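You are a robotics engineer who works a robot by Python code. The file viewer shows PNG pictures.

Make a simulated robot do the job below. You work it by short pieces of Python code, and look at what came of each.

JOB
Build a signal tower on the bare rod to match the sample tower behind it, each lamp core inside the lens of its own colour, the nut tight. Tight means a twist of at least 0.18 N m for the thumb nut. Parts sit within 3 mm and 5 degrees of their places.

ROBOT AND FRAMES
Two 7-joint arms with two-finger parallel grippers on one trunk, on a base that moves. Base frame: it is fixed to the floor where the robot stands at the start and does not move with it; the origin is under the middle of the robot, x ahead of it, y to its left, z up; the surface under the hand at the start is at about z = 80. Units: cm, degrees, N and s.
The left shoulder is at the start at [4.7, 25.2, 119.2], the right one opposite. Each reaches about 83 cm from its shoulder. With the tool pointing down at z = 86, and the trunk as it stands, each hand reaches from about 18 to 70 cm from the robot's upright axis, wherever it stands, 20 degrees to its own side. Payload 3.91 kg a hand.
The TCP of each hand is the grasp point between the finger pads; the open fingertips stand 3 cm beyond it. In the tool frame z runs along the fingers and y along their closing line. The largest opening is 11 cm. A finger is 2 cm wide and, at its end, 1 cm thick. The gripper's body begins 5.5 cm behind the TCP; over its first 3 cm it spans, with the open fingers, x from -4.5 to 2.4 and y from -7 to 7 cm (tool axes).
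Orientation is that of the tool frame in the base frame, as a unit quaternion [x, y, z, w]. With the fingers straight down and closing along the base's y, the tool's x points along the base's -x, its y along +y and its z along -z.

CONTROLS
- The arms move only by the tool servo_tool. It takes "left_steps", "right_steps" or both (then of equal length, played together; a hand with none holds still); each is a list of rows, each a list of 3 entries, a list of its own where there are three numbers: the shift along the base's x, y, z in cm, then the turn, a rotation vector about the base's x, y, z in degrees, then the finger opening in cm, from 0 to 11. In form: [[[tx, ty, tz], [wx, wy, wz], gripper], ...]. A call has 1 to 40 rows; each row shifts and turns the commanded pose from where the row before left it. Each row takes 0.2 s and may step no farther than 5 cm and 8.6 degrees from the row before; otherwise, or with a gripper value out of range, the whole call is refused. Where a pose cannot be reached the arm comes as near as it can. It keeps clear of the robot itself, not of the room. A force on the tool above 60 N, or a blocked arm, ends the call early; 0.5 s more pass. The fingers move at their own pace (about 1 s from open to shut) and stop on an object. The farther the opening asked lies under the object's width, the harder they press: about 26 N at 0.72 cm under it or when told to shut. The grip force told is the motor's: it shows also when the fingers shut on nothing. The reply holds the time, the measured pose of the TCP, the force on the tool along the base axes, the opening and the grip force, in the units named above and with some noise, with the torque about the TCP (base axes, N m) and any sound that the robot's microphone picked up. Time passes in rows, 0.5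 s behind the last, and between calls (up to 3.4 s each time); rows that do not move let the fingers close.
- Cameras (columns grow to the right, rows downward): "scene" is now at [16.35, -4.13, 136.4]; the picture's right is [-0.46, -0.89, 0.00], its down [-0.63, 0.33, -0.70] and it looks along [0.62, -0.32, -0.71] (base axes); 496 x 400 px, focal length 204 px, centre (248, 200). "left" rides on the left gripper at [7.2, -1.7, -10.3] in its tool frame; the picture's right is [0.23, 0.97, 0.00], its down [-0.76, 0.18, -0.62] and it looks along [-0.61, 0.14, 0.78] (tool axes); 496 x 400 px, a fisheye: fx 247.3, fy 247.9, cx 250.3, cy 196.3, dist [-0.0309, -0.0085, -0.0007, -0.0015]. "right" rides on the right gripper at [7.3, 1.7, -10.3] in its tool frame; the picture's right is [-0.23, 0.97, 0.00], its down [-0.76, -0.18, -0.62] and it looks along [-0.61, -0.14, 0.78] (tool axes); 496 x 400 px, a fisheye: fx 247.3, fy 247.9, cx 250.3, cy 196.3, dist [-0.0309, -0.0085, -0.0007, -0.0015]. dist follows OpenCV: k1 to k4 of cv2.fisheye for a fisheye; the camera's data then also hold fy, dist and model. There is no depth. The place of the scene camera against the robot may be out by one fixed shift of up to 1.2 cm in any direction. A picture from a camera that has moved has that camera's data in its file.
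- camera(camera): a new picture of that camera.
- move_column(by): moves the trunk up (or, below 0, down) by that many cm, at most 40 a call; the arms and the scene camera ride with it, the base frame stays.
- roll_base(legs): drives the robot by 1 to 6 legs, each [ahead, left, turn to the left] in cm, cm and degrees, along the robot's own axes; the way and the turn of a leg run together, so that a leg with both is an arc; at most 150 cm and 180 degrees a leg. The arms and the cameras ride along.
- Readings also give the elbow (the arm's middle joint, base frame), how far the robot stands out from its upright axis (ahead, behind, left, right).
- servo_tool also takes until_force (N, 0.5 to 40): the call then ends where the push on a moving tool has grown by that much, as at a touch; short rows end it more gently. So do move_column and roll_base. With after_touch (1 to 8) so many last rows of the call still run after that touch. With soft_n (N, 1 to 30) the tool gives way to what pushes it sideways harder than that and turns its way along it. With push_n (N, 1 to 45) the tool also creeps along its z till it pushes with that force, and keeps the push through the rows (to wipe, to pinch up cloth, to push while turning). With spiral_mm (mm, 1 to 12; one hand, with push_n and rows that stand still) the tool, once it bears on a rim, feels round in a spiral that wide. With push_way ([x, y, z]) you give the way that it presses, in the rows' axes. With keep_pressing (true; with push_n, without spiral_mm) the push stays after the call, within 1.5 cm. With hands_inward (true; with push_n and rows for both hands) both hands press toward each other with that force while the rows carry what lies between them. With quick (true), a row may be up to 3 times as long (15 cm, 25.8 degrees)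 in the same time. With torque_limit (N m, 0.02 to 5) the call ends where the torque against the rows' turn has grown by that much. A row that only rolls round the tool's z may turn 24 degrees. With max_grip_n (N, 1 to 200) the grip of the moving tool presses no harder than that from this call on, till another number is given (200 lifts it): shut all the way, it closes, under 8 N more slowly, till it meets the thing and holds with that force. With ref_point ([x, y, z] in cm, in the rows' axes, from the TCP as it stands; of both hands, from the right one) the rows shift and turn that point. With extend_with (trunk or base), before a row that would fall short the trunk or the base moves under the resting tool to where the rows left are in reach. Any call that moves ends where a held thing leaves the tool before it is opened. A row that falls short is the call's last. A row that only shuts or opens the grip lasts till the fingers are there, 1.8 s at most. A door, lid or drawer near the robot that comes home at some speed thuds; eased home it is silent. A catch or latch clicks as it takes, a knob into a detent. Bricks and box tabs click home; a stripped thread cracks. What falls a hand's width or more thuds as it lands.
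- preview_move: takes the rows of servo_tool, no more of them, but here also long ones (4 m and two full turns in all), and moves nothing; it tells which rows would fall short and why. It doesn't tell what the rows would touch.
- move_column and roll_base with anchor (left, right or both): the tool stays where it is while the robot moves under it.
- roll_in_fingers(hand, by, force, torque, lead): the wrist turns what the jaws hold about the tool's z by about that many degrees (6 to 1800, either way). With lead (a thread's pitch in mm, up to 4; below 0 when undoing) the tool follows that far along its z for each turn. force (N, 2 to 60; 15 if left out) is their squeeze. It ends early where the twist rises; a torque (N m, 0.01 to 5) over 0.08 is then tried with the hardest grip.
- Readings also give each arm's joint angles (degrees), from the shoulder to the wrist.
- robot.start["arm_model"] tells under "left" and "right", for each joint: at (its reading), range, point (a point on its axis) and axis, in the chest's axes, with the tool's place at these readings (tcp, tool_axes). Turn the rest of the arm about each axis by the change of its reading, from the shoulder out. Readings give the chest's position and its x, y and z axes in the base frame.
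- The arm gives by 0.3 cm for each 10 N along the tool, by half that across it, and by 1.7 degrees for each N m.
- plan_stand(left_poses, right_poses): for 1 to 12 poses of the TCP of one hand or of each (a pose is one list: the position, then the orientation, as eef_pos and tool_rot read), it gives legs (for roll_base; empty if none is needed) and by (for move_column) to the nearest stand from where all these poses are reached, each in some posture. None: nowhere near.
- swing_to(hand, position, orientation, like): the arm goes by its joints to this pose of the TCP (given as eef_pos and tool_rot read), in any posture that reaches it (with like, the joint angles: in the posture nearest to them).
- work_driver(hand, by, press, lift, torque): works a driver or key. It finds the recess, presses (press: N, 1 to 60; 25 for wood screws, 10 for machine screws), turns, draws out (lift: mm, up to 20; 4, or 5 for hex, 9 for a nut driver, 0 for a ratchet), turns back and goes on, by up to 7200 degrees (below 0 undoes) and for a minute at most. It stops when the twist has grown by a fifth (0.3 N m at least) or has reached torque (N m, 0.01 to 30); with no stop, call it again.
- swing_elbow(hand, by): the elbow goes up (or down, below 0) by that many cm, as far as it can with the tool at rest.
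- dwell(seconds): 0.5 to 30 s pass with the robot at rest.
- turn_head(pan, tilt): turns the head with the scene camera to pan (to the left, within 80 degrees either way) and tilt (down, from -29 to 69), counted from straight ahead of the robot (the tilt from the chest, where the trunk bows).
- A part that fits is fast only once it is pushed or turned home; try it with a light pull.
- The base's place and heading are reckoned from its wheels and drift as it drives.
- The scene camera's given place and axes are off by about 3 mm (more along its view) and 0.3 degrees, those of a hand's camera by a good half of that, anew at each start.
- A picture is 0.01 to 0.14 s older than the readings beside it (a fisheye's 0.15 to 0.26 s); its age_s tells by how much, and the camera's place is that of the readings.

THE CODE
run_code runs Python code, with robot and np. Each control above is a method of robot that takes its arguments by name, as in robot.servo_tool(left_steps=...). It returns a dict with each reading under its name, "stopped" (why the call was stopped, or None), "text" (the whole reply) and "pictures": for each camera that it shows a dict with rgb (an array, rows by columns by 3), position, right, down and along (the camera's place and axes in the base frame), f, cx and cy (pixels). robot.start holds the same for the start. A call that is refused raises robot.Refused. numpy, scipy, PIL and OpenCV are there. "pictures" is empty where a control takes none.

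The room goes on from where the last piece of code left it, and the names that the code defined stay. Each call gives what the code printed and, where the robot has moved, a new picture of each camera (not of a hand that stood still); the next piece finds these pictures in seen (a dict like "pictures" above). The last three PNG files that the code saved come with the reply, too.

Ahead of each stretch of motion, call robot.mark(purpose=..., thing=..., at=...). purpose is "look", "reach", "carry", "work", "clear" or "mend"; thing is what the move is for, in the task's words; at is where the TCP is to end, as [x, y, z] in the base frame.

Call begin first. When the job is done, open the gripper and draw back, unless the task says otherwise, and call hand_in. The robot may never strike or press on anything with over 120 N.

Request:
begin()

```text
The code runs in /workdir/runs/start0.
t: 0.0
left_eef_pos: [43.01, -4.62, 119.87]
left_tool_rot: [0.0, 1.0, 0.0, -0.001]
left_contact_force: [-0.3, -0.1, 0.4]
left_torque: [0.02, 0.01, 0.0]
left_finger_gap: 10.99
left_grasp_force: 0.1
left_joint angles: [140.2, 4.4, -93.1, 82.0, -60.7, 93.4, -102.4]
left_elbow: [33.85, 24.82, 135.94]
right_eef_pos: [29.05, -32.0, 119.76]
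right_tool_rot: [0.0, 1.0, -0.001, 0.0]
right_contact_force: [0.2, 0.5, 0.5]
right_torque: [-0.05, 0.01, -0.03]
right_finger_gap: 10.99
right_grasp_force: 0.1
right_joint angles: [19.2, 117.8, 31.4, 131.3, -50.2, 91.3, -130.0]
right_elbow: [7.71, -53.95, 136.01]
trunk travel left (down, up): [-45.0, 6.4]
robot x, y, heading: [0.27, 0.04, -0.2]
stands out: [47.5, 28.0, 31.7, 61.8]
chest position: [2.87, -0.02, 119.88]
chest axes: [[0.936, 0.0, -0.352], [0.0, 1.0, 0.0], [0.352, 0.0, 0.936]]
head pan, tilt: [-27.5, 45.3]
at 0 s; pictures: scene, right, left
```

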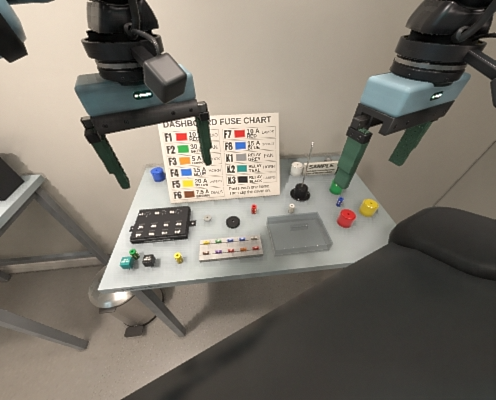

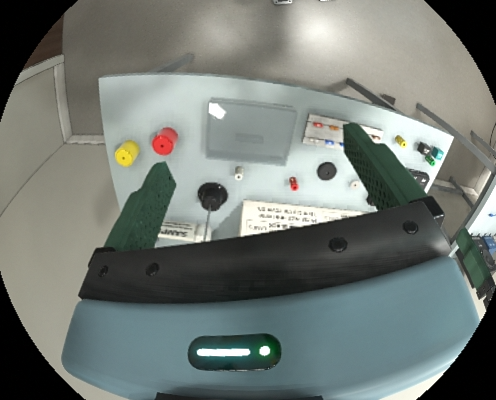

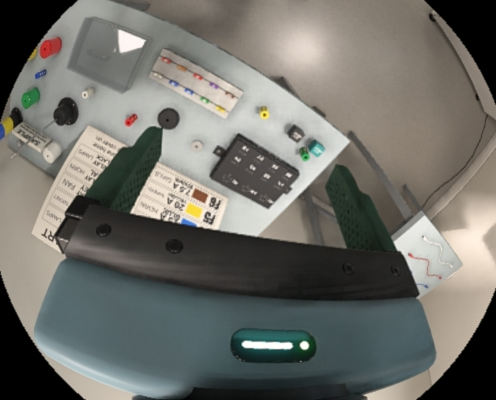

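```python
import numpy as np, cv2
from PIL import Image
S=robot.start
print(S.keys())
for k,p in S['pictures'].items():
    print(k,{a:(b if a!='rgb' else b.shape) for a,b in p.items()})
print(S['arm_model'])
def crop(p,box,name,s=4):
    im=Image.fromarray(p['rgb']).crop(box)
    im=im.resize((int(im.width*s),int(im.height*s)),Image.BICUBIC)
    im.save(name)
crop(S['pictures']['scene'],(100,100,410,300),'a.png',4)
crop(S['pictures']['right'],(90,60,460,260),'b.png',4)
crop(S['pictures']['left'],(0,0,350,260),'c.png',4)
```

```text
dict_keys(['stopped', 'text', 't', 'left_eef_pos', 'left_tool_rot', 'left_contact_force', 'left_torque', 'left_finger_gap', 'left_grasp_force', 'left_joint angles', 'left_elbow', 'right_eef_pos', 'right_tool_rot', 'right_contact_force', 'right_torque', 'right_finger_gap', 'right_grasp_force', 'right_joint angles', 'right_elbow', 'trunk travel left (down, up)', 'robot x, y, heading', 'stands out', 'chest position', 'chest axes', 'head pan, tilt', 'pictures', 'arm_model'])
scene {'position': array([ 16.35,  -4.13, 136.4 ]), 'right': array([-0.4616, -0.8871,  0.    ]), 'down': array([-0.6308,  0.3282, -0.7031]), 'along': array([ 0.6237, -0.3246, -0.7111]), 'f': 203.6, 'cx': 248.0, 'cy': 200.0, 'age_s': 0.037, 'rgb': (400, 496, 3)}
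right {'position': array([ 21.97, -30.22, 130.11]), 'right': array([ 0.2278,  0.9737, -0.0014]), 'down': array([ 0.7618, -0.1773,  0.6231]), 'along': array([ 0.6065, -0.143 , -0.7822]), 'f': 247.3, 'cx': 250.3, 'cy': 196.3, 'fy': 247.9, 'dist': array([-0.0309, -0.0085, -0.0007, -0.0015]), 'model': 'fisheye', 'age_s': 0.229, 'rgb': (400, 496, 3)}
left {'position': array([ 35.72,  -6.17, 130.13]), 'right': array([-2.269e-01,  9.739e-01, -4.000e-04]), 'down': array([0.7618, 0.1777, 0.6229]), 'along': array([ 0.6067,  0.1411, -0.7822]), 'f': 247.3, 'cx': 250.3, 'cy': 196.3, 'fy': 247.9, 'dist': array([-0.0309, -0.0085, -0.0007, -0.0015]), 'model': 'fisheye', 'age_s': 0.224, 'rgb': (400, 496, 3)}
{'left': {'at': [140.16, 4.41, -93.12, 81.95, -60.72, 93.41, -102.37], 'range': [[-66.0, 170.0], [-23.0, 147.0], [-147.0, 147.0], [2.0, 144.0], [-164.0, 164.0], [-115.0, 115.0], [-172.0, 172.0]], 'point': [[2.0, 18.2, 0.0], [2.0, 25.2, 0.0], [8.38, 25.97, 7.64], [23.53, 24.77, 25.55], [27.15, 15.83, 29.1], [30.9, -4.53, 31.84], [32.84, -4.53, 26.69]], 'axis': [[0.0, -1.0, 0.0], [-0.7678, 0.0, 0.6407], [-0.6388, -0.0769, -0.7656], [0.764, 0.0542, -0.6429], [-0.1794, 0.975, -0.131], [0.9142, 0.2144, 0.3439], [-0.3521, 0.0001, 0.936]], 'slides': [False, False, False, False, False, False, False], 'tcp': [37.59, -4.54, 14.06], 'tool_axes': [[-0.936, -0.0002, -0.3521], [-0.0002, 1.0, -0.0001], [0.3521, -0.0001, -0.936]]}, 'right': {'at': [19.22, 117.78, 31.39, 131.27, -50.16, 91.32, -129.97], 'range': [[-66.0, 170.0], [-23.0, 147.0], [-147.0, 147.0], [2.0, 144.0], [-164.0, 164.0], [-115.0, 115.0], [-172.0, 172.0]], 'point': [[2.0, -18.2, 0.0], [2.0, -25.2, 0.0], [0.47, -34.03, 4.39], [-1.14, -53.92, 16.8], [5.63, -47.9, 21.64], [18.02, -31.9, 26.82], [19.96, -31.89, 21.67]], 'axis': [[0.0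, -1.0, 0.0], [-0.9443, 0.0, -0.3292], [-0.1534, -0.8847, 0.4401], [-0.7405, 0.3978, 0.5416], [0.593, 0.7661, 0.248], [-0.7172, 0.6425, -0.2698], [0.3522, 0.0002, -0.9359]], 'slides': [False, False, False, False, False, False, False], 'tcp': [24.71, -31.89, 9.04], 'tool_axes': [[-0.9359, 0.0001, -0.3522], [0.0001, 1.0, 0.0002], [0.3522, 0.0002, -0.9359]]}}
at 0 s; pictures: a.png, b.png, c.png
```

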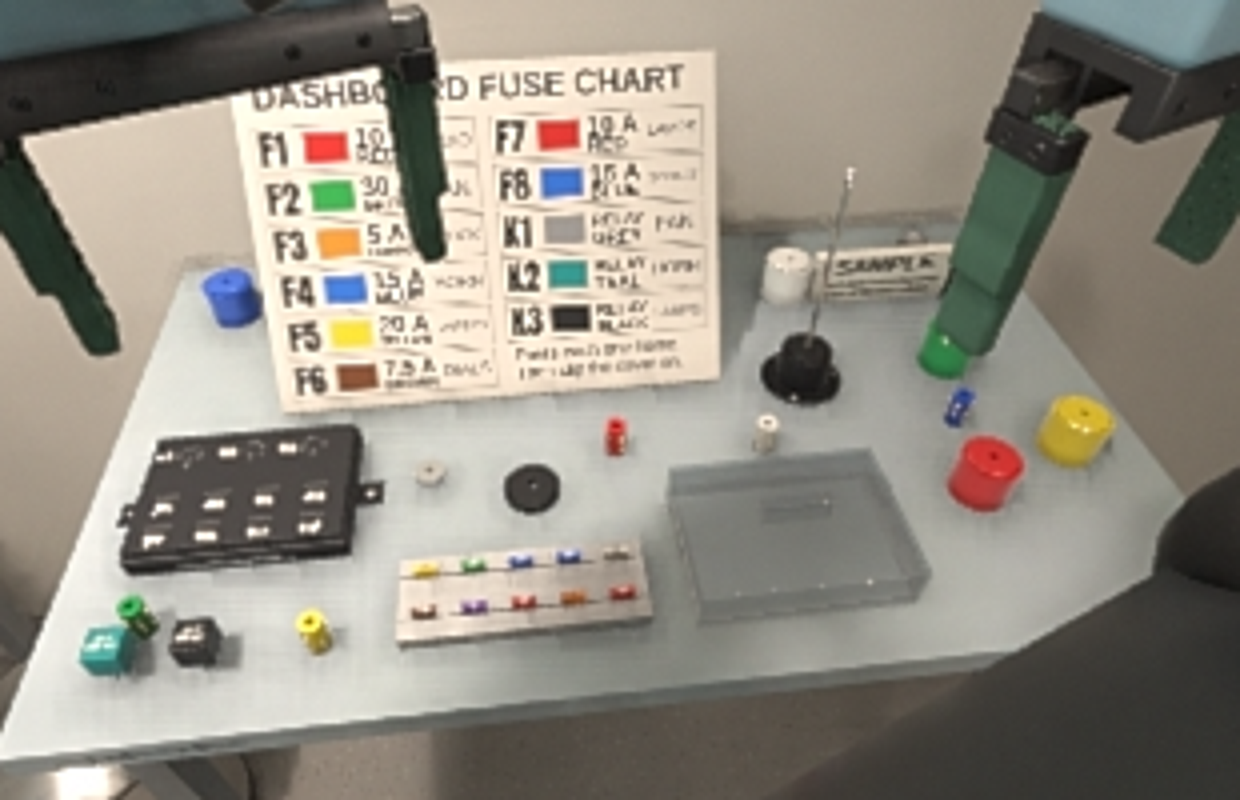

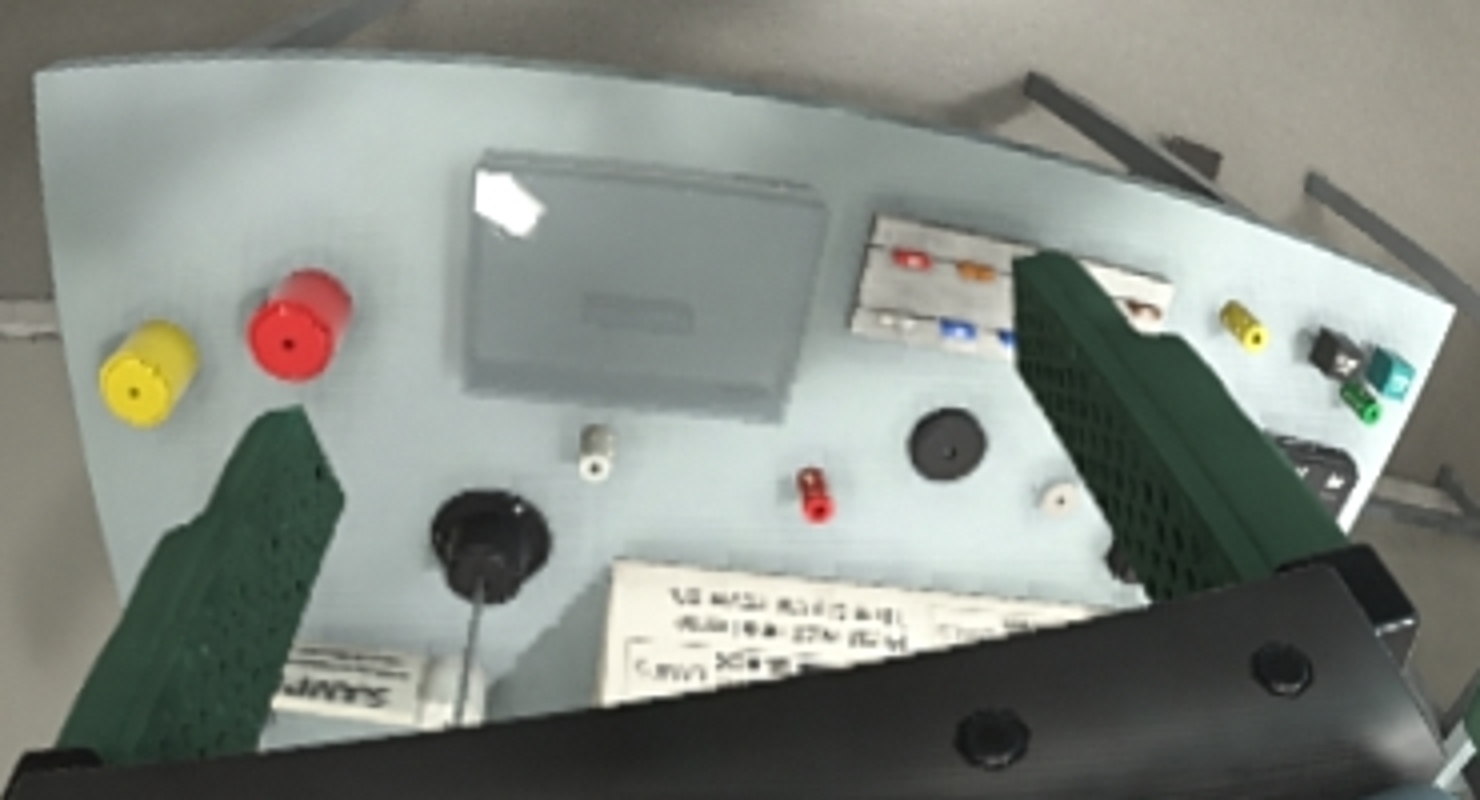

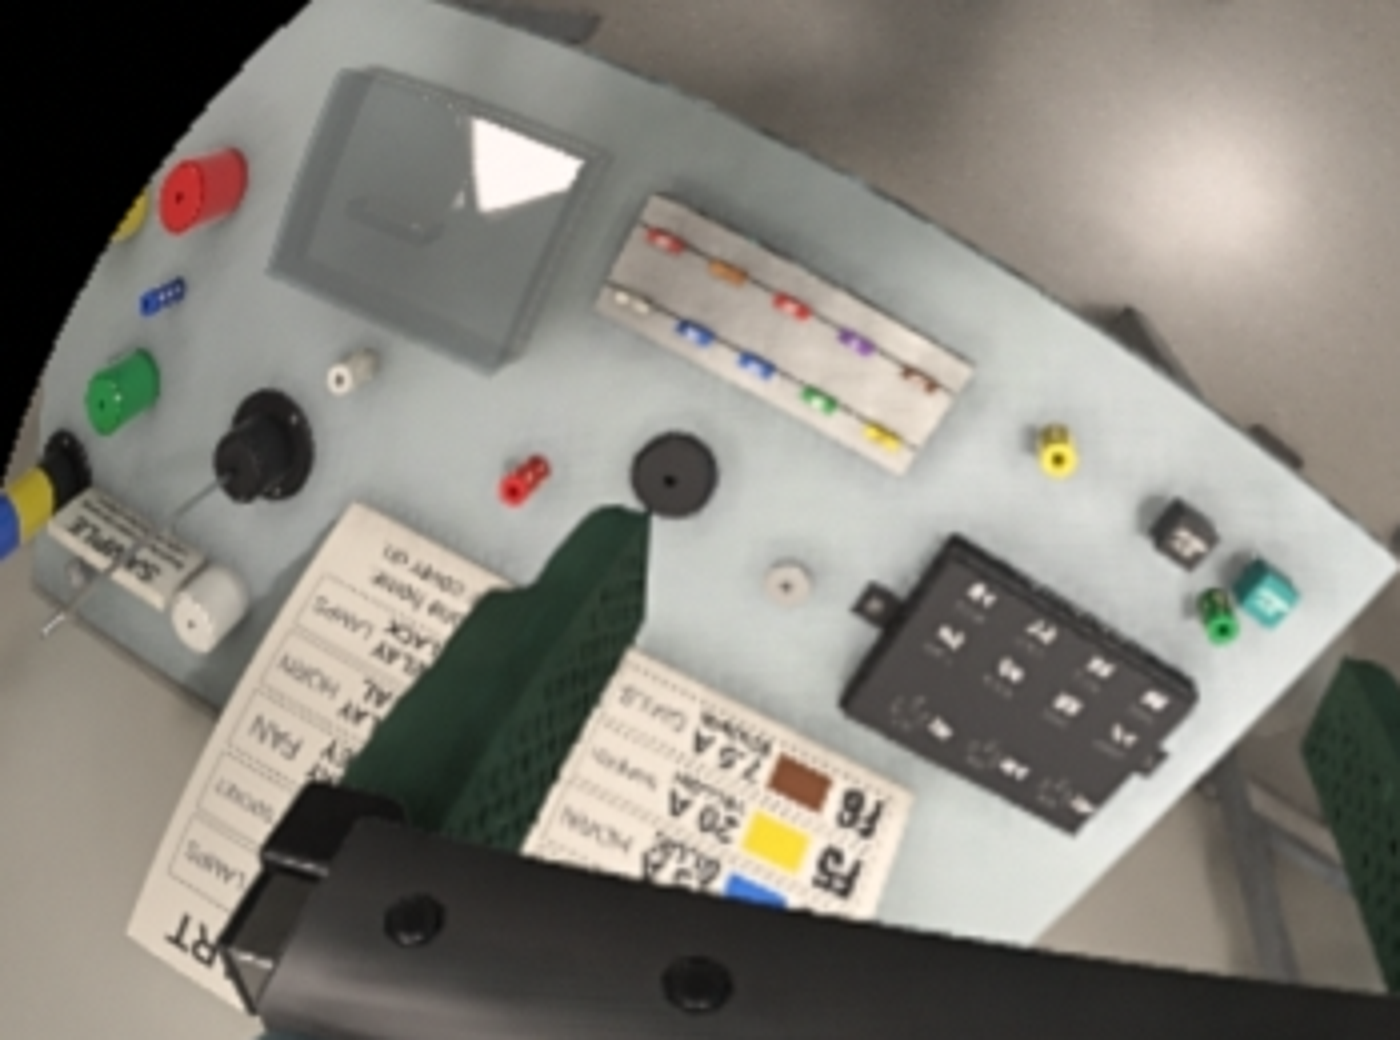

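```python
from scipy.spatial.transform import Rotation as Rot
from scipy.optimize import least_squares
def ray(p,u,v):
    x=(u-p['cx'])/p['f']; y=(v-p['cy'])/p.get('fy',p['f'])
    if p.get('model')=='fisheye':
        td=np.hypot(x,y); k=p['dist']; t=td
        for _ in range(20):
            t-= (t*(1+k[0]*t**2+k[1]*t**4+k[2]*t**6+k[3]*t**8)-td)/(1+3*k[0]*t**2+5*k[1]*t**4+7*k[2]*t**6+9*k[3]*t**8)
        s=np.sin(t)/td if td>1e-9 else 1
        d=x*s*p['right']+y*s*p['down']+np.cos(t)*p['along']
    else:
        d=x*p['right']+y*p['down']+p['along']
    return np.array(p['position']),d/np.linalg.norm(d)
def proj(p,X):
    X=np.asarray(X,float)
    d=X-p['position']; x=d@p['right']; y=d@p['down']; z=d@p['along']
    if p.get('model')=='fisheye':
        r=np.hypot(x,y); t=np.arctan2(r,z); k=p['dist']
        td=t*(1+k[0]*t**2+k[1]*t**4+k[2]*t**6+k[3]*t**8)
        s=td/np.maximum(r,1e-9)
        return np.stack([p['cx']+p['f']*x*s,p['cy']+p['fy']*y*s],-1)
    return np.stack([p['cx']+p['f']*x/z,p['cy']+p['f']*y/z],-1)
def onz(p,u,v,z):
    o,d=ray(p,u,v); return o+d*(z-o[2])/d[2]
def tri(obs):
    A=np.zeros((3,3));b=np.zeros(3)
    for p,u,v in obs:
        o,d=ray(p,u,v); M=np.eye(3)-np.outer(d,d); A+=M; b+=M@o
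    X=np.linalg.solve(A,b)
    return X,[np.round(proj(p,X)-[u,v],1) for p,u,v in obs]
P0=S['pictures']
# crop coordinates -> pixel (continuous coordinates, pixel centre at +0.5)
def sc(x,y): return (P0['scene'],100+x/4,100+y/4)
def rc(x,y): return (P0['right'],90+x/4,60+y/4)
def lc(x,y): return (P0['left'],x/4,y/4)
items={
'red lens top':[sc(993,455),rc(289,344),lc(180,197)],
'yellow lens top':[sc(1082,413),rc(134,393)],
'green lens top':[sc(948,341),lc(105,401)],
'white lens top':[sc(788,259),lc(193,623)],
'white core top':[sc(767,422),rc(595,468),lc(339,380)],
'red core top':[sc(616,424),rc(819,510),lc(514,491)],
'yellow core top':[sc(311,620),rc(1256,338),lc(1058,459)],
'green core top':[sc(131,605),rc(1371,412),lc(1222,629)],
'blue core top':[sc(965,395),lc(148,303)],
'cap':[sc(532,485),rc(950,452),lc(670,481)],
'nut':[sc(431,470),rc(1061,501),lc(786,586)],
'rod foot':[sc(811,342),rc(481,579),lc(229,478)],
'rod top':[sc(851,172),lc(46,633)],
'table FL':[sc(-2,752),rc(1455,308),lc(1400,565)],
'chart BR':[sc(720,379),rc(614,560),lc(354,504)],
}
np.set_printoptions(precision=2,suppress=True,linewidth=150)
for k,o in items.items():
    X,e=tri(o); print(k,X,e)
print('blue lens',onz(*sc(230,280),84.5))
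print('chart TR',tri([sc(714,51),lc(128,935)]))
print('chart BL',tri([sc(284,410),lc(912,792)]))
print('sample base',onz(*lc(65,465),80.5))
for q in [(185,258),(960,205),(1185,495),(1020,650)]: print(onz(*sc(*q),80))
print(onz(*rc(35,73),80))
```

```text
red lens top [ 39.74 -53.49  85.22] [array([0. , 1.5]), array([0.5, 1.5]), array([-1.1,  0.3])]
yellow lens top [ 39.4  -63.55  86.06] [array([0.8, 0.7]), array([0.7, 1.3])]
green lens top [ 52.78 -61.52  85.17] [array([ 0.3, -0.4]), array([ 0.5, -0.3])]
white lens top [ 68.53 -53.9   86.63] [array([-0.4,  0.7]), array([-1. ,  0.6])]
white core top [ 51.98 -39.87  84.34] [array([0.1, 1.4]), array([0.4, 1.7]), array([-0.8,  0.2])]
red core top [ 57.59 -27.89  84.6 ] [array([-0.1,  1.6]), array([0.4, 1.8]), array([-1.1,  0.1])]
yellow core top [50.6  -0.05 85.21] [array([0.2, 1.7]), array([0.4, 2.3]), array([-0.5, -0.6])]
green core top [57.47 10.8  85.33] [array([0.4, 1.8]), array([0.4, 2.3]), array([-0.1, -0.6])]
blue core top [ 46.58 -57.21  84.7 ] [array([-0.6,  0.9]), array([-1.2,  0.6])]
cap [ 56.69 -19.4   82.4 ] [array([-0.1,  1.1]), array([0.2, 1.5]), array([-0.6, -0.3])]
nut [ 61.44 -12.27  83.14] [array([-0.1,  1.3]), array([0.3, 1.6]), array([-0.8, -0.3])]
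rod foot [ 57.73 -48.65  85.47] [array([-0.5,  1.4]), array([-0.2,  2.7]), array([-0.4, -1. ])]
rod top [ 58.01 -48.62 103.39] [array([-0.3,  0.7]), array([-0.7,  0.7])]
table FL [51.95 20.3  82.86] [array([0.3, 2.3]), array([0.4, 2.6]), array([-0.1, -0.8])]
chart BR [ 61.05 -41.24  81.34] [array([-0.4,  1. ]), array([-0. ,  1.5]), array([-0.6, -0.5])]
blue lens [95.1  -2.31 84.5 ]
chart TR (array([ 76.09, -47.4 , 106.4 ]), [array([-0.2,  1. ]), array([-0.7,  1. ])])
chart BL (array([71.33, -3.1 , 86.34]), [array([ 0., -0.]), array([0.1, 0. ])])
sample base [ 59.93 -74.8   80.5 ]
[108.77   1.76  80.  ]
[ 75.18 -87.68  80.  ]
[ 31.57 -70.42  80.  ]
[ 27.76 -46.12  80.  ]
[ 19.71 -65.13  80.  ]
at 0 s; pictures: none, as the robot has not moved
```

```python
for k,o in items.items():
    o2=[x for x in o if x[0] is not P0['scene']]
    if len(o2)==2:
        X,e=tri(o2); print(k,X,e)
def topview(p,z,x0,x1,y0,y1,s,name=None):
    xs=np.arange(x1,x0,-1/s); ys=np.arange(y1,y0,-1/s)
    X,Y=np.meshgrid(xs,ys,indexing='ij')
    uv=proj(p,np.stack([X,Y,np.full_like(X,z)],-1)).astype(np.float32)-0.5
    im=cv2.remap(np.ascontiguousarray(p['rgb']),uv[...,0],uv[...,1],cv2.INTER_CUBIC)
    im=im.copy()
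    for x in range(int(np.ceil(x0/10)*10),int(x1)+1,10):
        r=int((x1-x)*s); cv2.line(im,(0,r),(im.shape[1],r),(255,255,0),1); cv2.putText(im,str(x),(2,r-2),0,0.5,(255,0,0),1)
    for y in range(int(np.ceil(y0/10)*10),int(y1)+1,10):
        c=int((y1-y)*s); cv2.line(im,(c,0),(c,im.shape[0]),(255,255,0),1); cv2.putText(im,str(y),(c+2,12),0,0.5,(255,0,0),1)
    if name: Image.fromarray(im).save(name)
    return im
topview(P0['scene'],81,15,115,-95,30,9,'a.png');
topview(P0['right'],81,15,115,-95,30,9,'b.png');
topview(P0['left'],81,15,115,-95,30,9,'c.png');
```

```text
red lens top [ 39.76 -53.96  84.3 ] [array([-0. ,  0.2]), array([ 0.1, -0.2])]
white core top [ 52.09 -40.05  83.63] [array([-0.1,  0.4]), array([ 0.3, -0.4])]
red core top [ 57.83 -27.93  83.77] [array([-0.1,  0.5]), array([ 0.3, -0.4])]
yellow core top [50.79  0.31 84.23] [array([-0.3,  0.9]), array([ 0.8, -0.9])]
green core top [57.84 11.39 84.24] [array([-0.4,  1. ]), array([ 0.9, -1. ])]
cap [ 56.87 -19.34  81.77] [array([-0.2,  0.6]), array([ 0.4, -0.6])]
nut [ 61.75 -12.11  82.35] [array([-0.2,  0.6]), array([ 0.4, -0.6])]
rod foot [ 58.   -48.88  84.7 ] [array([-0.3,  1.6]), array([ 0.8, -1.4])]
table FL [52.4  21.49 81.23] [array([-0.5,  0.9]), array([ 1. , -0.9])]
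chart BR [ 61.29 -41.34  80.71] [array([-0.2,  0.7]), array([ 0.4, -0.6])]
at 0 s; pictures: a.png, b.png, c.png
```

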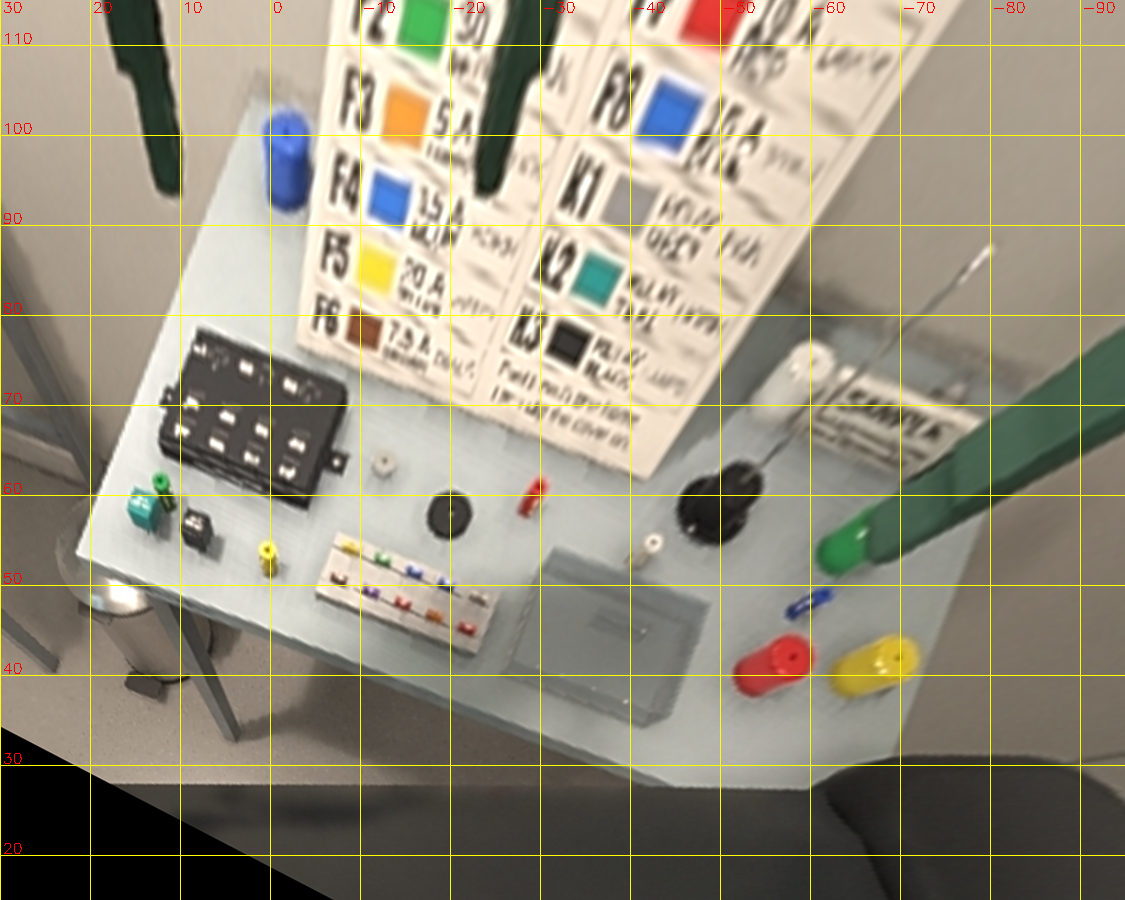

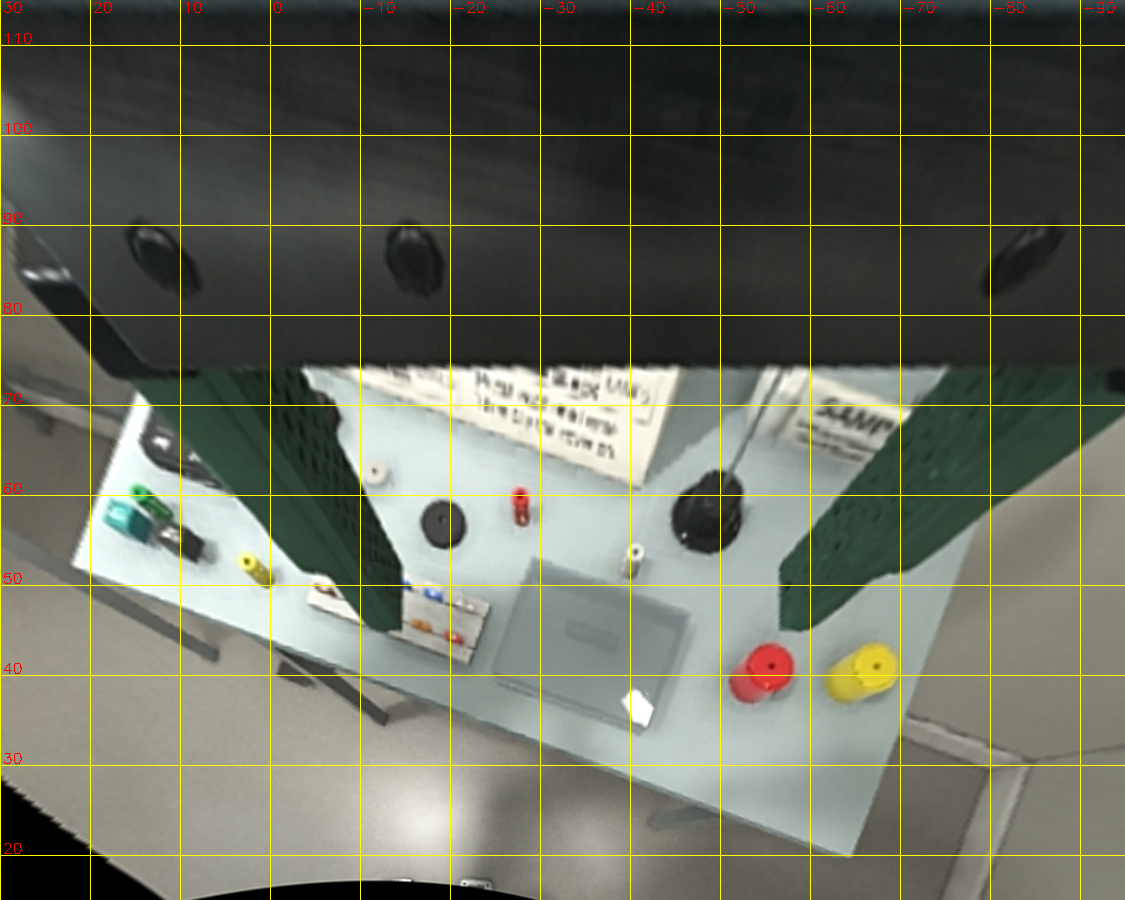

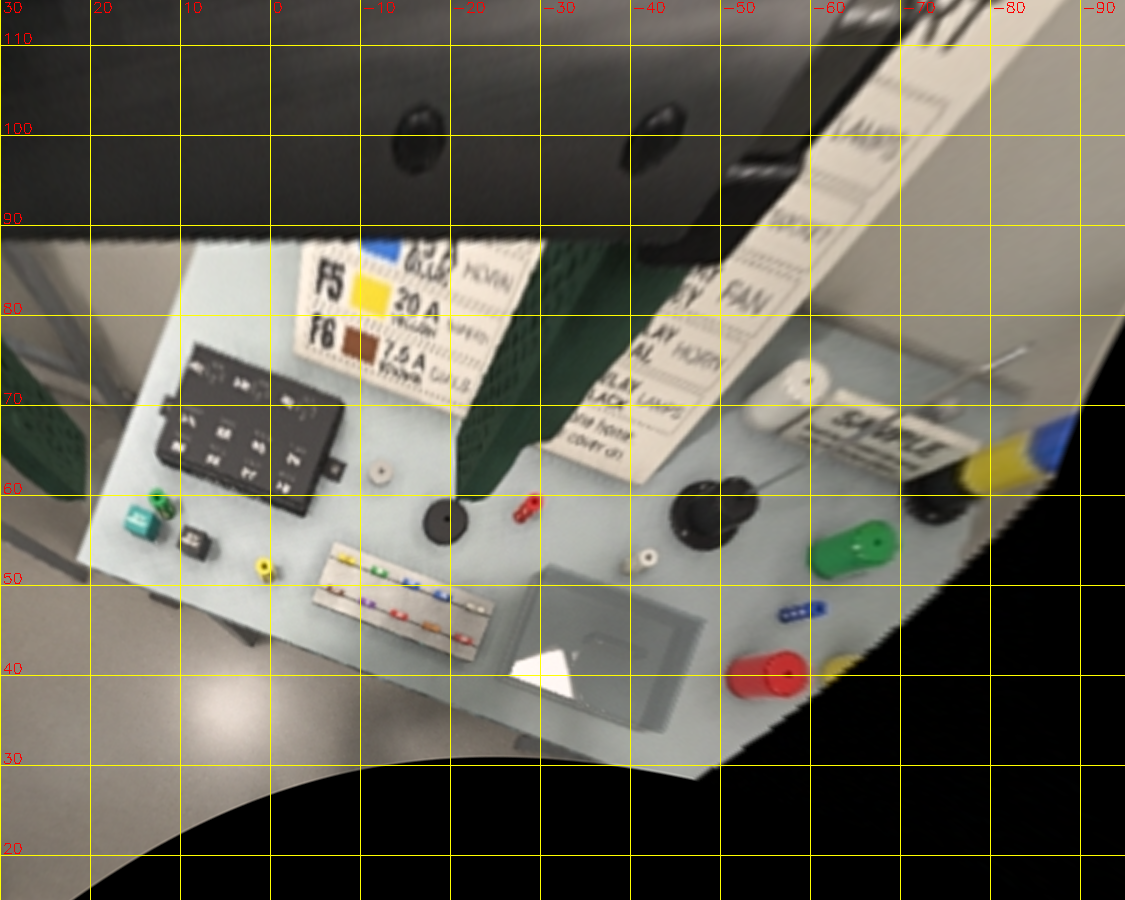

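```python
crop(P0['scene'],(50,0,250,200),'a.png',5)
crop(P0['scene'],(296,0,496,200),'b.png',5)
crop(P0['right'],(0,0,496,200),'c.png',3)
AM=S['arm_model']
def fk_chest(hand,q,all_=False):
    m=AM[hand]; R=np.eye(3); t=np.zeros(3); pts=[];axs=[]
    for i in range(7):
        p=np.array(m['point'][i]); a=np.array(m['axis'][i]); a=a/np.linalg.norm(a)
        pts.append(R@p+t); axs.append(R@a)
        Ri=Rot.from_rotvec(a*np.radians(q[i]-m['at'][i])).as_matrix()
        t=t+R@(p-Ri@p); R=R@Ri
    P=R@np.array(m['tcp'])+t; Rt=R@np.array(m['tool_axes']).T
    return (P,Rt,np.array(pts),np.array(axs)) if all_ else (P,Rt)
C0=np.array(S['chest position']); CR0=np.array(S['chest axes']).T
for h in ['left','right']:
    P,R,pts,axs=fk_chest(h,S[h+'_joint angles'],True)
    print(C0+CR0@P, CR0@R, (C0+pts@CR0.T))
    P,R,pts,axs=fk_chest(h,[0]*7,True); print('zero',P,R,pts,axs)
```

```text
[ 42.96  -4.58 119.83] [[-1.  0.  0.]
 [ 0.  1. -0.]
 [-0. -0. -1.]] [[  4.74  18.18 119.18]
 [  4.74  25.18 119.18]
 [ 13.4   25.95 124.09]
 [ 33.88  24.74 135.53]
 [ 38.5   15.8  137.58]
 [ 42.95  -4.57 138.83]
 [ 42.96  -4.57 133.32]]
zero [  2.    25.19 -82.99] [[-1. -0. -0.]
 [ 0.  1.  0.]
 [ 0.  0. -1.]] [[  2.    18.2    0.  ]
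 [  2.    25.2    0.  ]
 [  2.    25.2   -9.98]
 [  5.    25.21 -33.28]
 [  2.    25.21 -43.11]
 [  2.    25.2  -63.99]
 [  2.    25.2  -69.5 ]] [[ 0. -1.  0.]
 [ 1.  0. -0.]
 [ 0. -0.  1.]
 [ 0. -1. -0.]
 [-0. -0.  1.]
 [-0. -1. -0.]
 [ 0. -0.  1.]]
[ 29.18 -31.91 119.63] [[-1. -0.  0.]
 [-0.  1. -0.]
 [-0. -0. -1.]] [[  4.74 -18.22 119.18]
 [  4.74 -25.22 119.18]
 [  4.86 -34.05 123.83]
 [  7.72 -53.93 136.02]
 [ 15.76 -47.91 138.16]
 [ 29.17 -31.9  138.63]
 [ 29.18 -31.9  133.12]]
zero [  2.01 -25.2  -83.  ] [[-1.  0.  0.]
 [-0.  1.  0.]
 [-0. -0. -1.]] [[  2.   -18.2    0.  ]
 [  2.   -25.2    0.  ]
 [  2.   -25.2   -9.98]
 [  5.01 -25.2  -33.29]
 [  2.02 -25.2  -43.11]
 [  2.02 -25.2  -64.  ]
 [  2.01 -25.2  -69.5 ]] [[ 0. -1.  0.]
 [-1.  0.  0.]
 [ 0. -0. -1.]
 [-0. -1. -0.]
 [ 0.  0. -1.]
 [-0. -1. -0.]
 [ 0.  0. -1.]]
at 0 s; pictures: a.png, b.png, c.png
```

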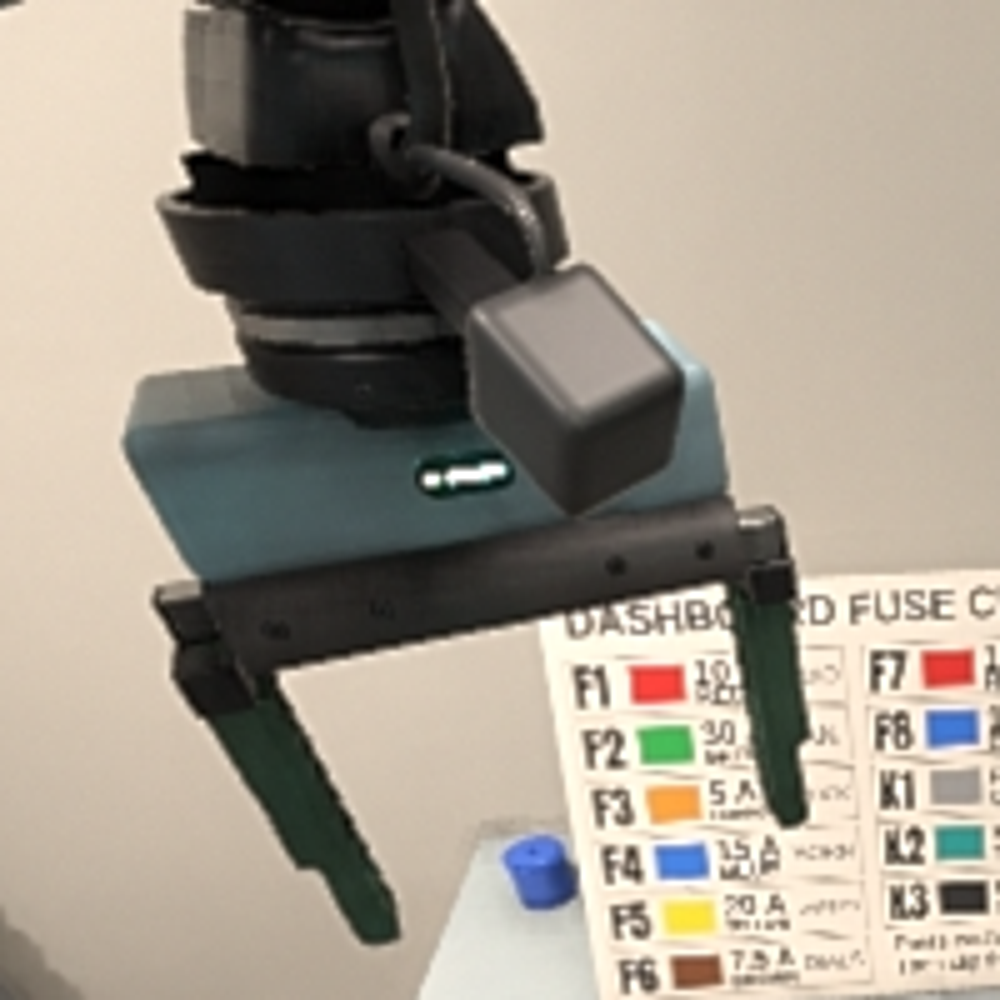

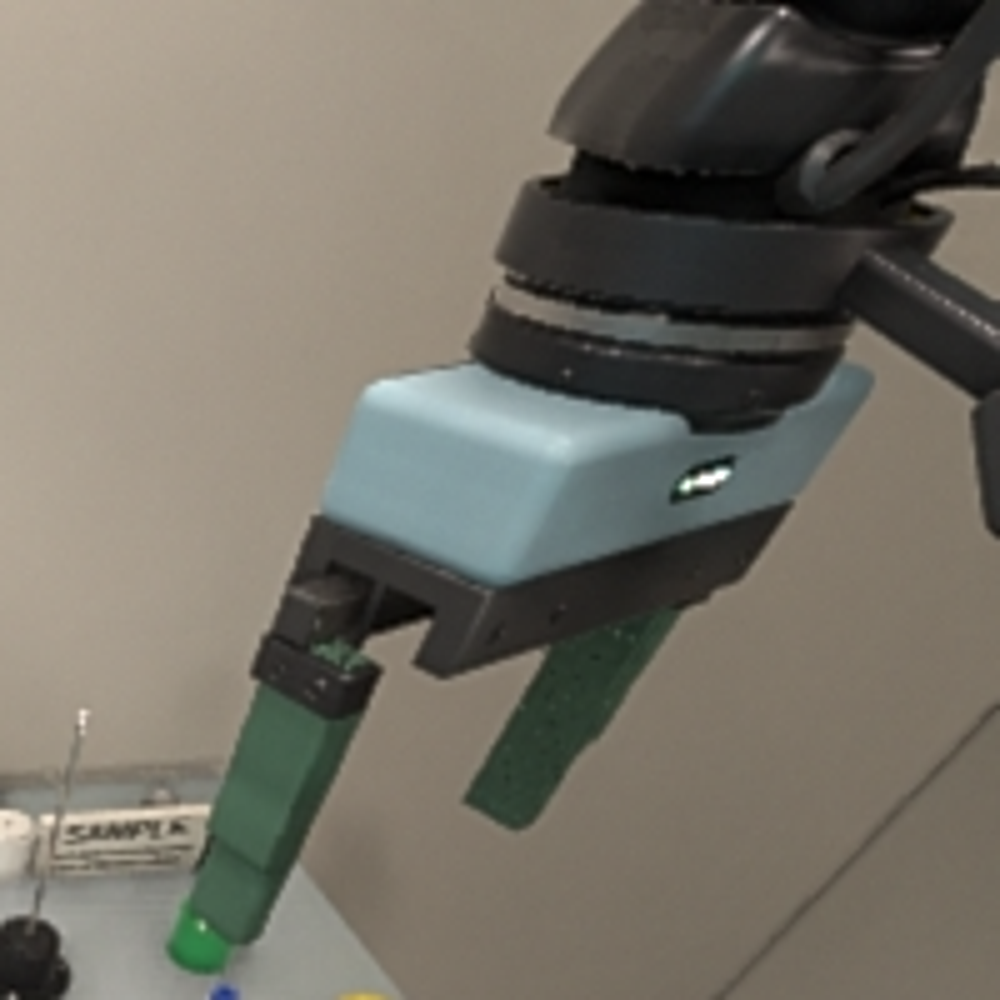

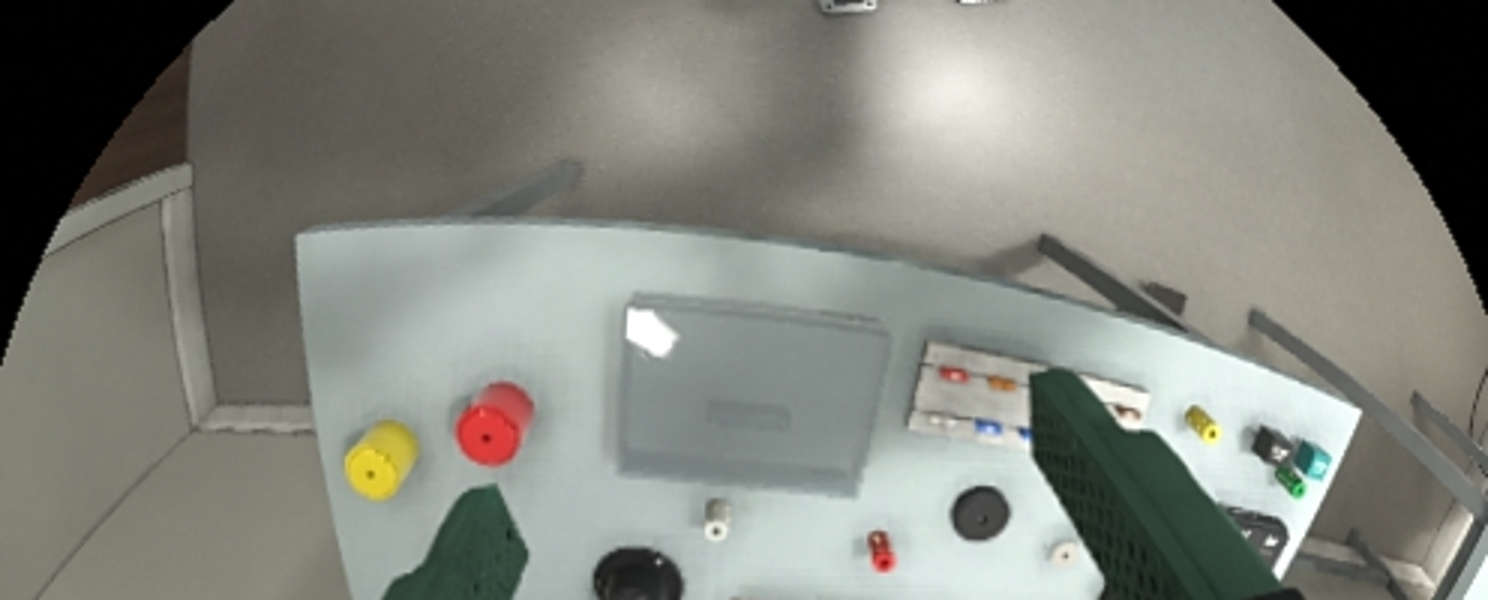

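```python
def ori(theta,psi,top=True):
    t=np.radians(theta); p=np.radians(psi)
    z=np.array([np.sin(t)*np.cos(p),np.sin(t)*np.sin(p),-np.cos(t)])
    x=np.array([np.cos(t)*np.cos(p),np.cos(t)*np.sin(p),np.sin(t)])*(1 if top else -1)
    return np.stack([x,np.cross(z,x),z],1)
def quat(R): return [float(a) for a in Rot.from_matrix(R).as_quat()]
def pose(g,theta,psi,top=True,d=1.5):
    R=ori(theta,psi,top); return [float(a) for a in np.array(g)-d*R[:,2]]+quat(R)
for top in (True,False):
    L=[pose([50.8,0.3,83],45,-60,top),pose([95,-2.3,83],45,-15,top),pose([58,-48.8,107],45,-70,top),pose([58,-48.8,87],45,-70,top)]
    Rr=[pose([39.4,-64,83],45,-30,top),pose([46.6,-57.5,83],45,-20,top),pose([58,-48.8,107],45,-20,top),pose([58,-48.8,87],45,-20,top),pose([61.7,-12.1,81.5],0,0,False,2.5),pose([58,-48.8,103],0,0,False,2.5)]
    print(top,robot.plan_stand(left_poses=L,right_poses=Rr))
print(onz(P0['right'],205/3,430/3,0),onz(P0['right'],190/3,50/3,0),onz(P0['right'],580/3,170/3,0),onz(P0['right'],1042/3,240/3,0),onz(P0['right'],1255/3,315/3,0))
```

```text
True {'stopped': None, 'text': 'legs: [[15.0, -15.0, 0.0], [0.0, 0.0, -15.0]]\nby: 0.0', 'legs': [[15.0, -15.0, 0.0], [0.0, 0.0, -15.0]], 'by': 0.0, 'pictures': {}}
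False {'stopped': None, 'text': 'legs: [[15.0, -15.0, 0.0], [0.0, 0.0, -15.0]]\nby: 0.0', 'legs': [[15.0, -15.0, 0.0], [0.0, 0.0, -15.0]], 'by': 0.0, 'pictures': {}}
[  46.05 -170.13    0.  ] [ -39.88 -133.64    0.  ] [ 26.95 -61.68   0.  ] [55.98 16.06  0.  ] [75.02 66.82  0.  ]
at 0 s; pictures: scene
```

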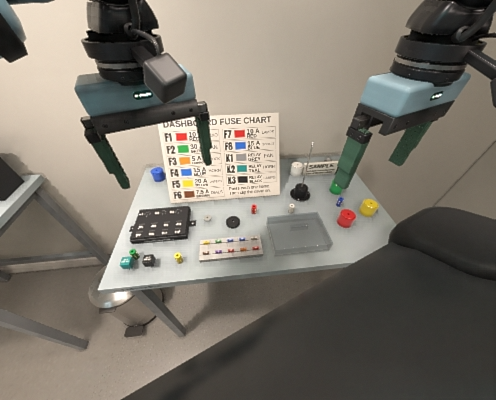

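```python
def chest_at(x,y,h,dz=0):
    Rz=Rot.from_euler('z',h,degrees=True).as_matrix()
    return np.array([x,y,0])+Rz@np.array([2.6,-0.05,119.88+dz]), Rz@Rot.from_euler('y',20.6,degrees=True).as_matrix()
def ik(hand,C,CR,P,R,q0,w=0.02,qref=None):
    Pc=CR.T@(np.array(P)-C); Rc=CR.T@R
    rg=np.array(AM[hand]['range']); mid=rg.mean(1); half=(rg[:,1]-rg[:,0])/2
    def f(q):
        p,r=fk_chest(hand,q)
        e=[(p-Pc)*3, Rot.from_matrix(r@Rc.T).as_rotvec()*57.3, w*10*((q-mid)/half)**3]
        if qref is not None: e.append(0.004*(q-qref))
        return np.concatenate(e)
    s=least_squares(f,np.clip(q0,rg[:,0]+1,rg[:,1]-1),bounds=(rg[:,0],rg[:,1]),max_nfev=60)
    p,r,pts,_=fk_chest(hand,s.x,True)
    return s.x,np.linalg.norm(p-Pc),C+CR@pts[3]
C,CR=chest_at(16.5,-12.5,-20)
def show(hand,lst,q):
    for name,g,th,ps,top in lst:
        R=ori(th,ps,top); q,e,el=ik(hand,C,CR,np.array(g)-1.5*R[:,2],R,q,qref=q)
        print(f'{name:14s}',np.round(q).astype(int),'err %.2f'%e,'elbow',np.round(el))
for top,q0 in [(True,[50,50,-50,80,-120,50,0]),(True,[50,50,-50,80,60,-50,150]),(True,[50,50,-50,80,60,-50,-150]),(False,[50,50,-50,80,60,-50,0])]:
    print('left',top,q0)
    show('left',[('ycore',[50.8,0.3,83],45,-50,top),('rodtop',[58,-48.8,108],45,-65,top),('rodfoot',[58,-48.8,87],45,-65,top),('blens',[95,-2.3,83],45,-15,top),('gcore',[57.8,11.4,83],45,-70,top),('rcore',[57.8,-27.9,83],45,-60,top)],np.array(q0,float))
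for top,q0 in [(True,[50,50,50,80,120,50,0]),(True,[50,50,50,80,-60,-50,150]),(True,[50,50,50,80,-60,-50,-150]),(False,[50,50,50,80,-60,-50,0])]:
    print('right',top,q0)
    show('right',[('ylens',[39.4,-64,83],45,-20,top),('rodtop',[58,-48.8,108],45,-10,top),('rodfoot',[58,-48.8,87],45,-10,top),('bcore',[46.6,-57.5,83],45,-10,top),('nut',[61.7,-12.1,83],0,20,top),('nut on',[58,-48.8,103],0,-20,top)],np.array(q0,float))
```

```text
left True [50, 50, -50, 80, -120, 50, 0]
ycore          [ -24   43   -2  144 -157   44    6] err 0.48 elbow [ 23.  36. 100.]
rodtop         [  79  -16  -49   87 -155   89   22] err 0.00 elbow [ 51. -11. 104.]
rodfoot        [  69   -6  -69   78 -158   61   30] err 0.00 elbow [51. -5. 98.]
blens          [  67   37  -50   67 -149   46   35] err 0.00 elbow [ 56.  19. 101.]
gcore          [  94   99 -122  124  -58   12  -72] err 0.00 elbow [ 38.  42. 118.]
rcore          [  99   24 -119  115   13  -52  -92] err 0.00 elbow [ 62.  10. 112.]
left True [50, 50, -50, 80, 60, -50, 150]
ycore          [-23  19   7 144  36 -57 157] err 0.48 elbow [15. 27. 94.]
rodtop         [ 65 -23 -33  91  16 -89 172] err 2.32 elbow [ 46. -12.  99.]
rodfoot        [ 44 -23 -35  79   2 -66 172] err 0.49 elbow [38. -9. 93.]
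blens          [ 56   5  10  67   4 -58 172] err 0.00 elbow [51.  6. 94.]
gcore          [ -5  18  36 124  71 -89 119] err 0.00 elbow [23. 24. 90.]
rcore          [ 16 -16 -19 115   3 -75 152] err 0.00 elbow [26.  0. 87.]
left True [50, 50, -50, 80, 60, -50, -150]
ycore          [ -21   58  -12  144    9  -40 -150] err 0.48 elbow [ 30.  39. 104.]
rodtop         [  84  -12  -55   87   32  -85 -152] err 0.00 elbow [ 54.  -9. 106.]
rodfoot        [  72   -5  -74   78   24  -59 -146] err 0.00 elbow [52. -5. 99.]
blens          [  70   38  -55   67   33  -45 -142] err 0.00 elbow [ 56.  19. 102.]
gcore          [  28   99  -62  124    6    7 -132] err 0.00 elbow [ 42.  41. 122.]
rcore          [  61   29  -76  115   16  -62 -135] err 0.00 elbow [53. 15. 96.]
left False [50, 50, -50, 80, 60, -50, 0]
ycore          [-24  36   1 144  28 -48  -3] err 0.47 elbow [20. 34. 98.]
rodtop         [ 74 -21 -43  87  18 -91  15] err 0.00 elbow [ 49. -12. 103.]
rodfoot        [ 60 -10 -58  78  15 -64  20] err 0.00 elbow [47. -6. 95.]
blens          [ 60  30 -31  67  25 -51  23] err 0.00 elbow [54. 17. 98.]
gcore          [ 20  99 -55 124  19   7  36] err 0.00 elbow [ 42.  40. 122.]
rcore          [ 53  27 -67 115  16 -64  37] err 0.00 elbow [50. 15. 94.]
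right True [50, 50, 50, 80, 120, 50, 0]
ylens          [ 115   85 -147  128  164   42  106] err 0.49 elbow [  5. -70. 117.]
rodtop         [ 145   55 -147  131  164   37  131] err 3.45 elbow [ 20. -69. 129.]
rodfoot        [ 120   42 -147  119  164   48  133] err 1.45 elbow [ 29. -66. 121.]
bcore          [ 115   67 -147  125  164   44  113] err 0.52 elbow [ 16. -71. 118.]
nut            [ 123  -23 -147   68  164  -37  172] err 2.66 elbow [ 45. -34. 123.]
nut on         [ 145   25 -147   79  155  -65  172] err 3.60 elbow [ 33. -59. 134.]
right True [50, 50, 50, 80, -60, -50, 150]
ylens          [  8  -1  33 128  27 -77 153] err 0.00 elbow [  8. -37.  86.]
rodtop         [  55  -23    7  130  -16 -115  154] err 0.30 elbow [ 35. -33.  96.]
rodfoot        [ 26 -15   5 120  -2 -80 160] err 0.00 elbow [ 20. -32.  87.]
bcore          [ 13  -4  21 126  21 -78 152] err 0.00 elbow [ 11. -36.  86.]
nut            [  48  -23  -38   77    5 -105  172] err 3.47 elbow [ 32. -29.  94.]
nut on         [  61  -23    9  102  -36 -115  160] err 5.73 elbow [ 37. -34.  98.]
right True [50, 50, 50, 80, -60, -50, -150]
ylens          [ -14   60    4  128   19  -46 -135] err 0.00 elbow [ -4. -62. 104.]
rodtop         [  69   36  -32  129   39 -103 -138] err 0.00 elbow [ 27. -63. 102.]
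rodfoot        [  47   42  -47  120   17  -70 -133] err 0.00 elbow [ 18. -62.  97.]
bcore          [  31   70  -46  126   13  -47 -119] err 0.00 elbow [  6. -68. 106.]
nut            [  75  -17  -72   62   47  -96 -149] err 0.00 elbow [ 41. -35. 102.]
nut on         [  96   35  -62   96   80 -110 -124] err 0.00 elbow [ 33. -63. 113.]
right False [50, 50, 50, 80, -60, -50, 0]
ylens          [ -5  27  17 128  29 -61   5] err 0.00 elbow [ -3. -49.  92.]
rodtop         [  62   25  -22  129   30 -110   31] err 0.00 elbow [ 29. -58.  98.]
rodfoot        [ 36  31 -30 120  14 -75  31] err 0.00 elbow [ 16. -56.  92.]
bcore          [  9  50 -13 126  22 -54  31] err 0.00 elbow [  2. -61.  97.]
nut            [  67  -21  -58   62   29 -102   23] err 0.00 elbow [ 38. -32.  99.]
nut on         [  92   33  -55   96   75 -115   55] err 0.00 elbow [ 33. -62. 111.]
at 0 s; pictures: none, as the robot has not moved
```

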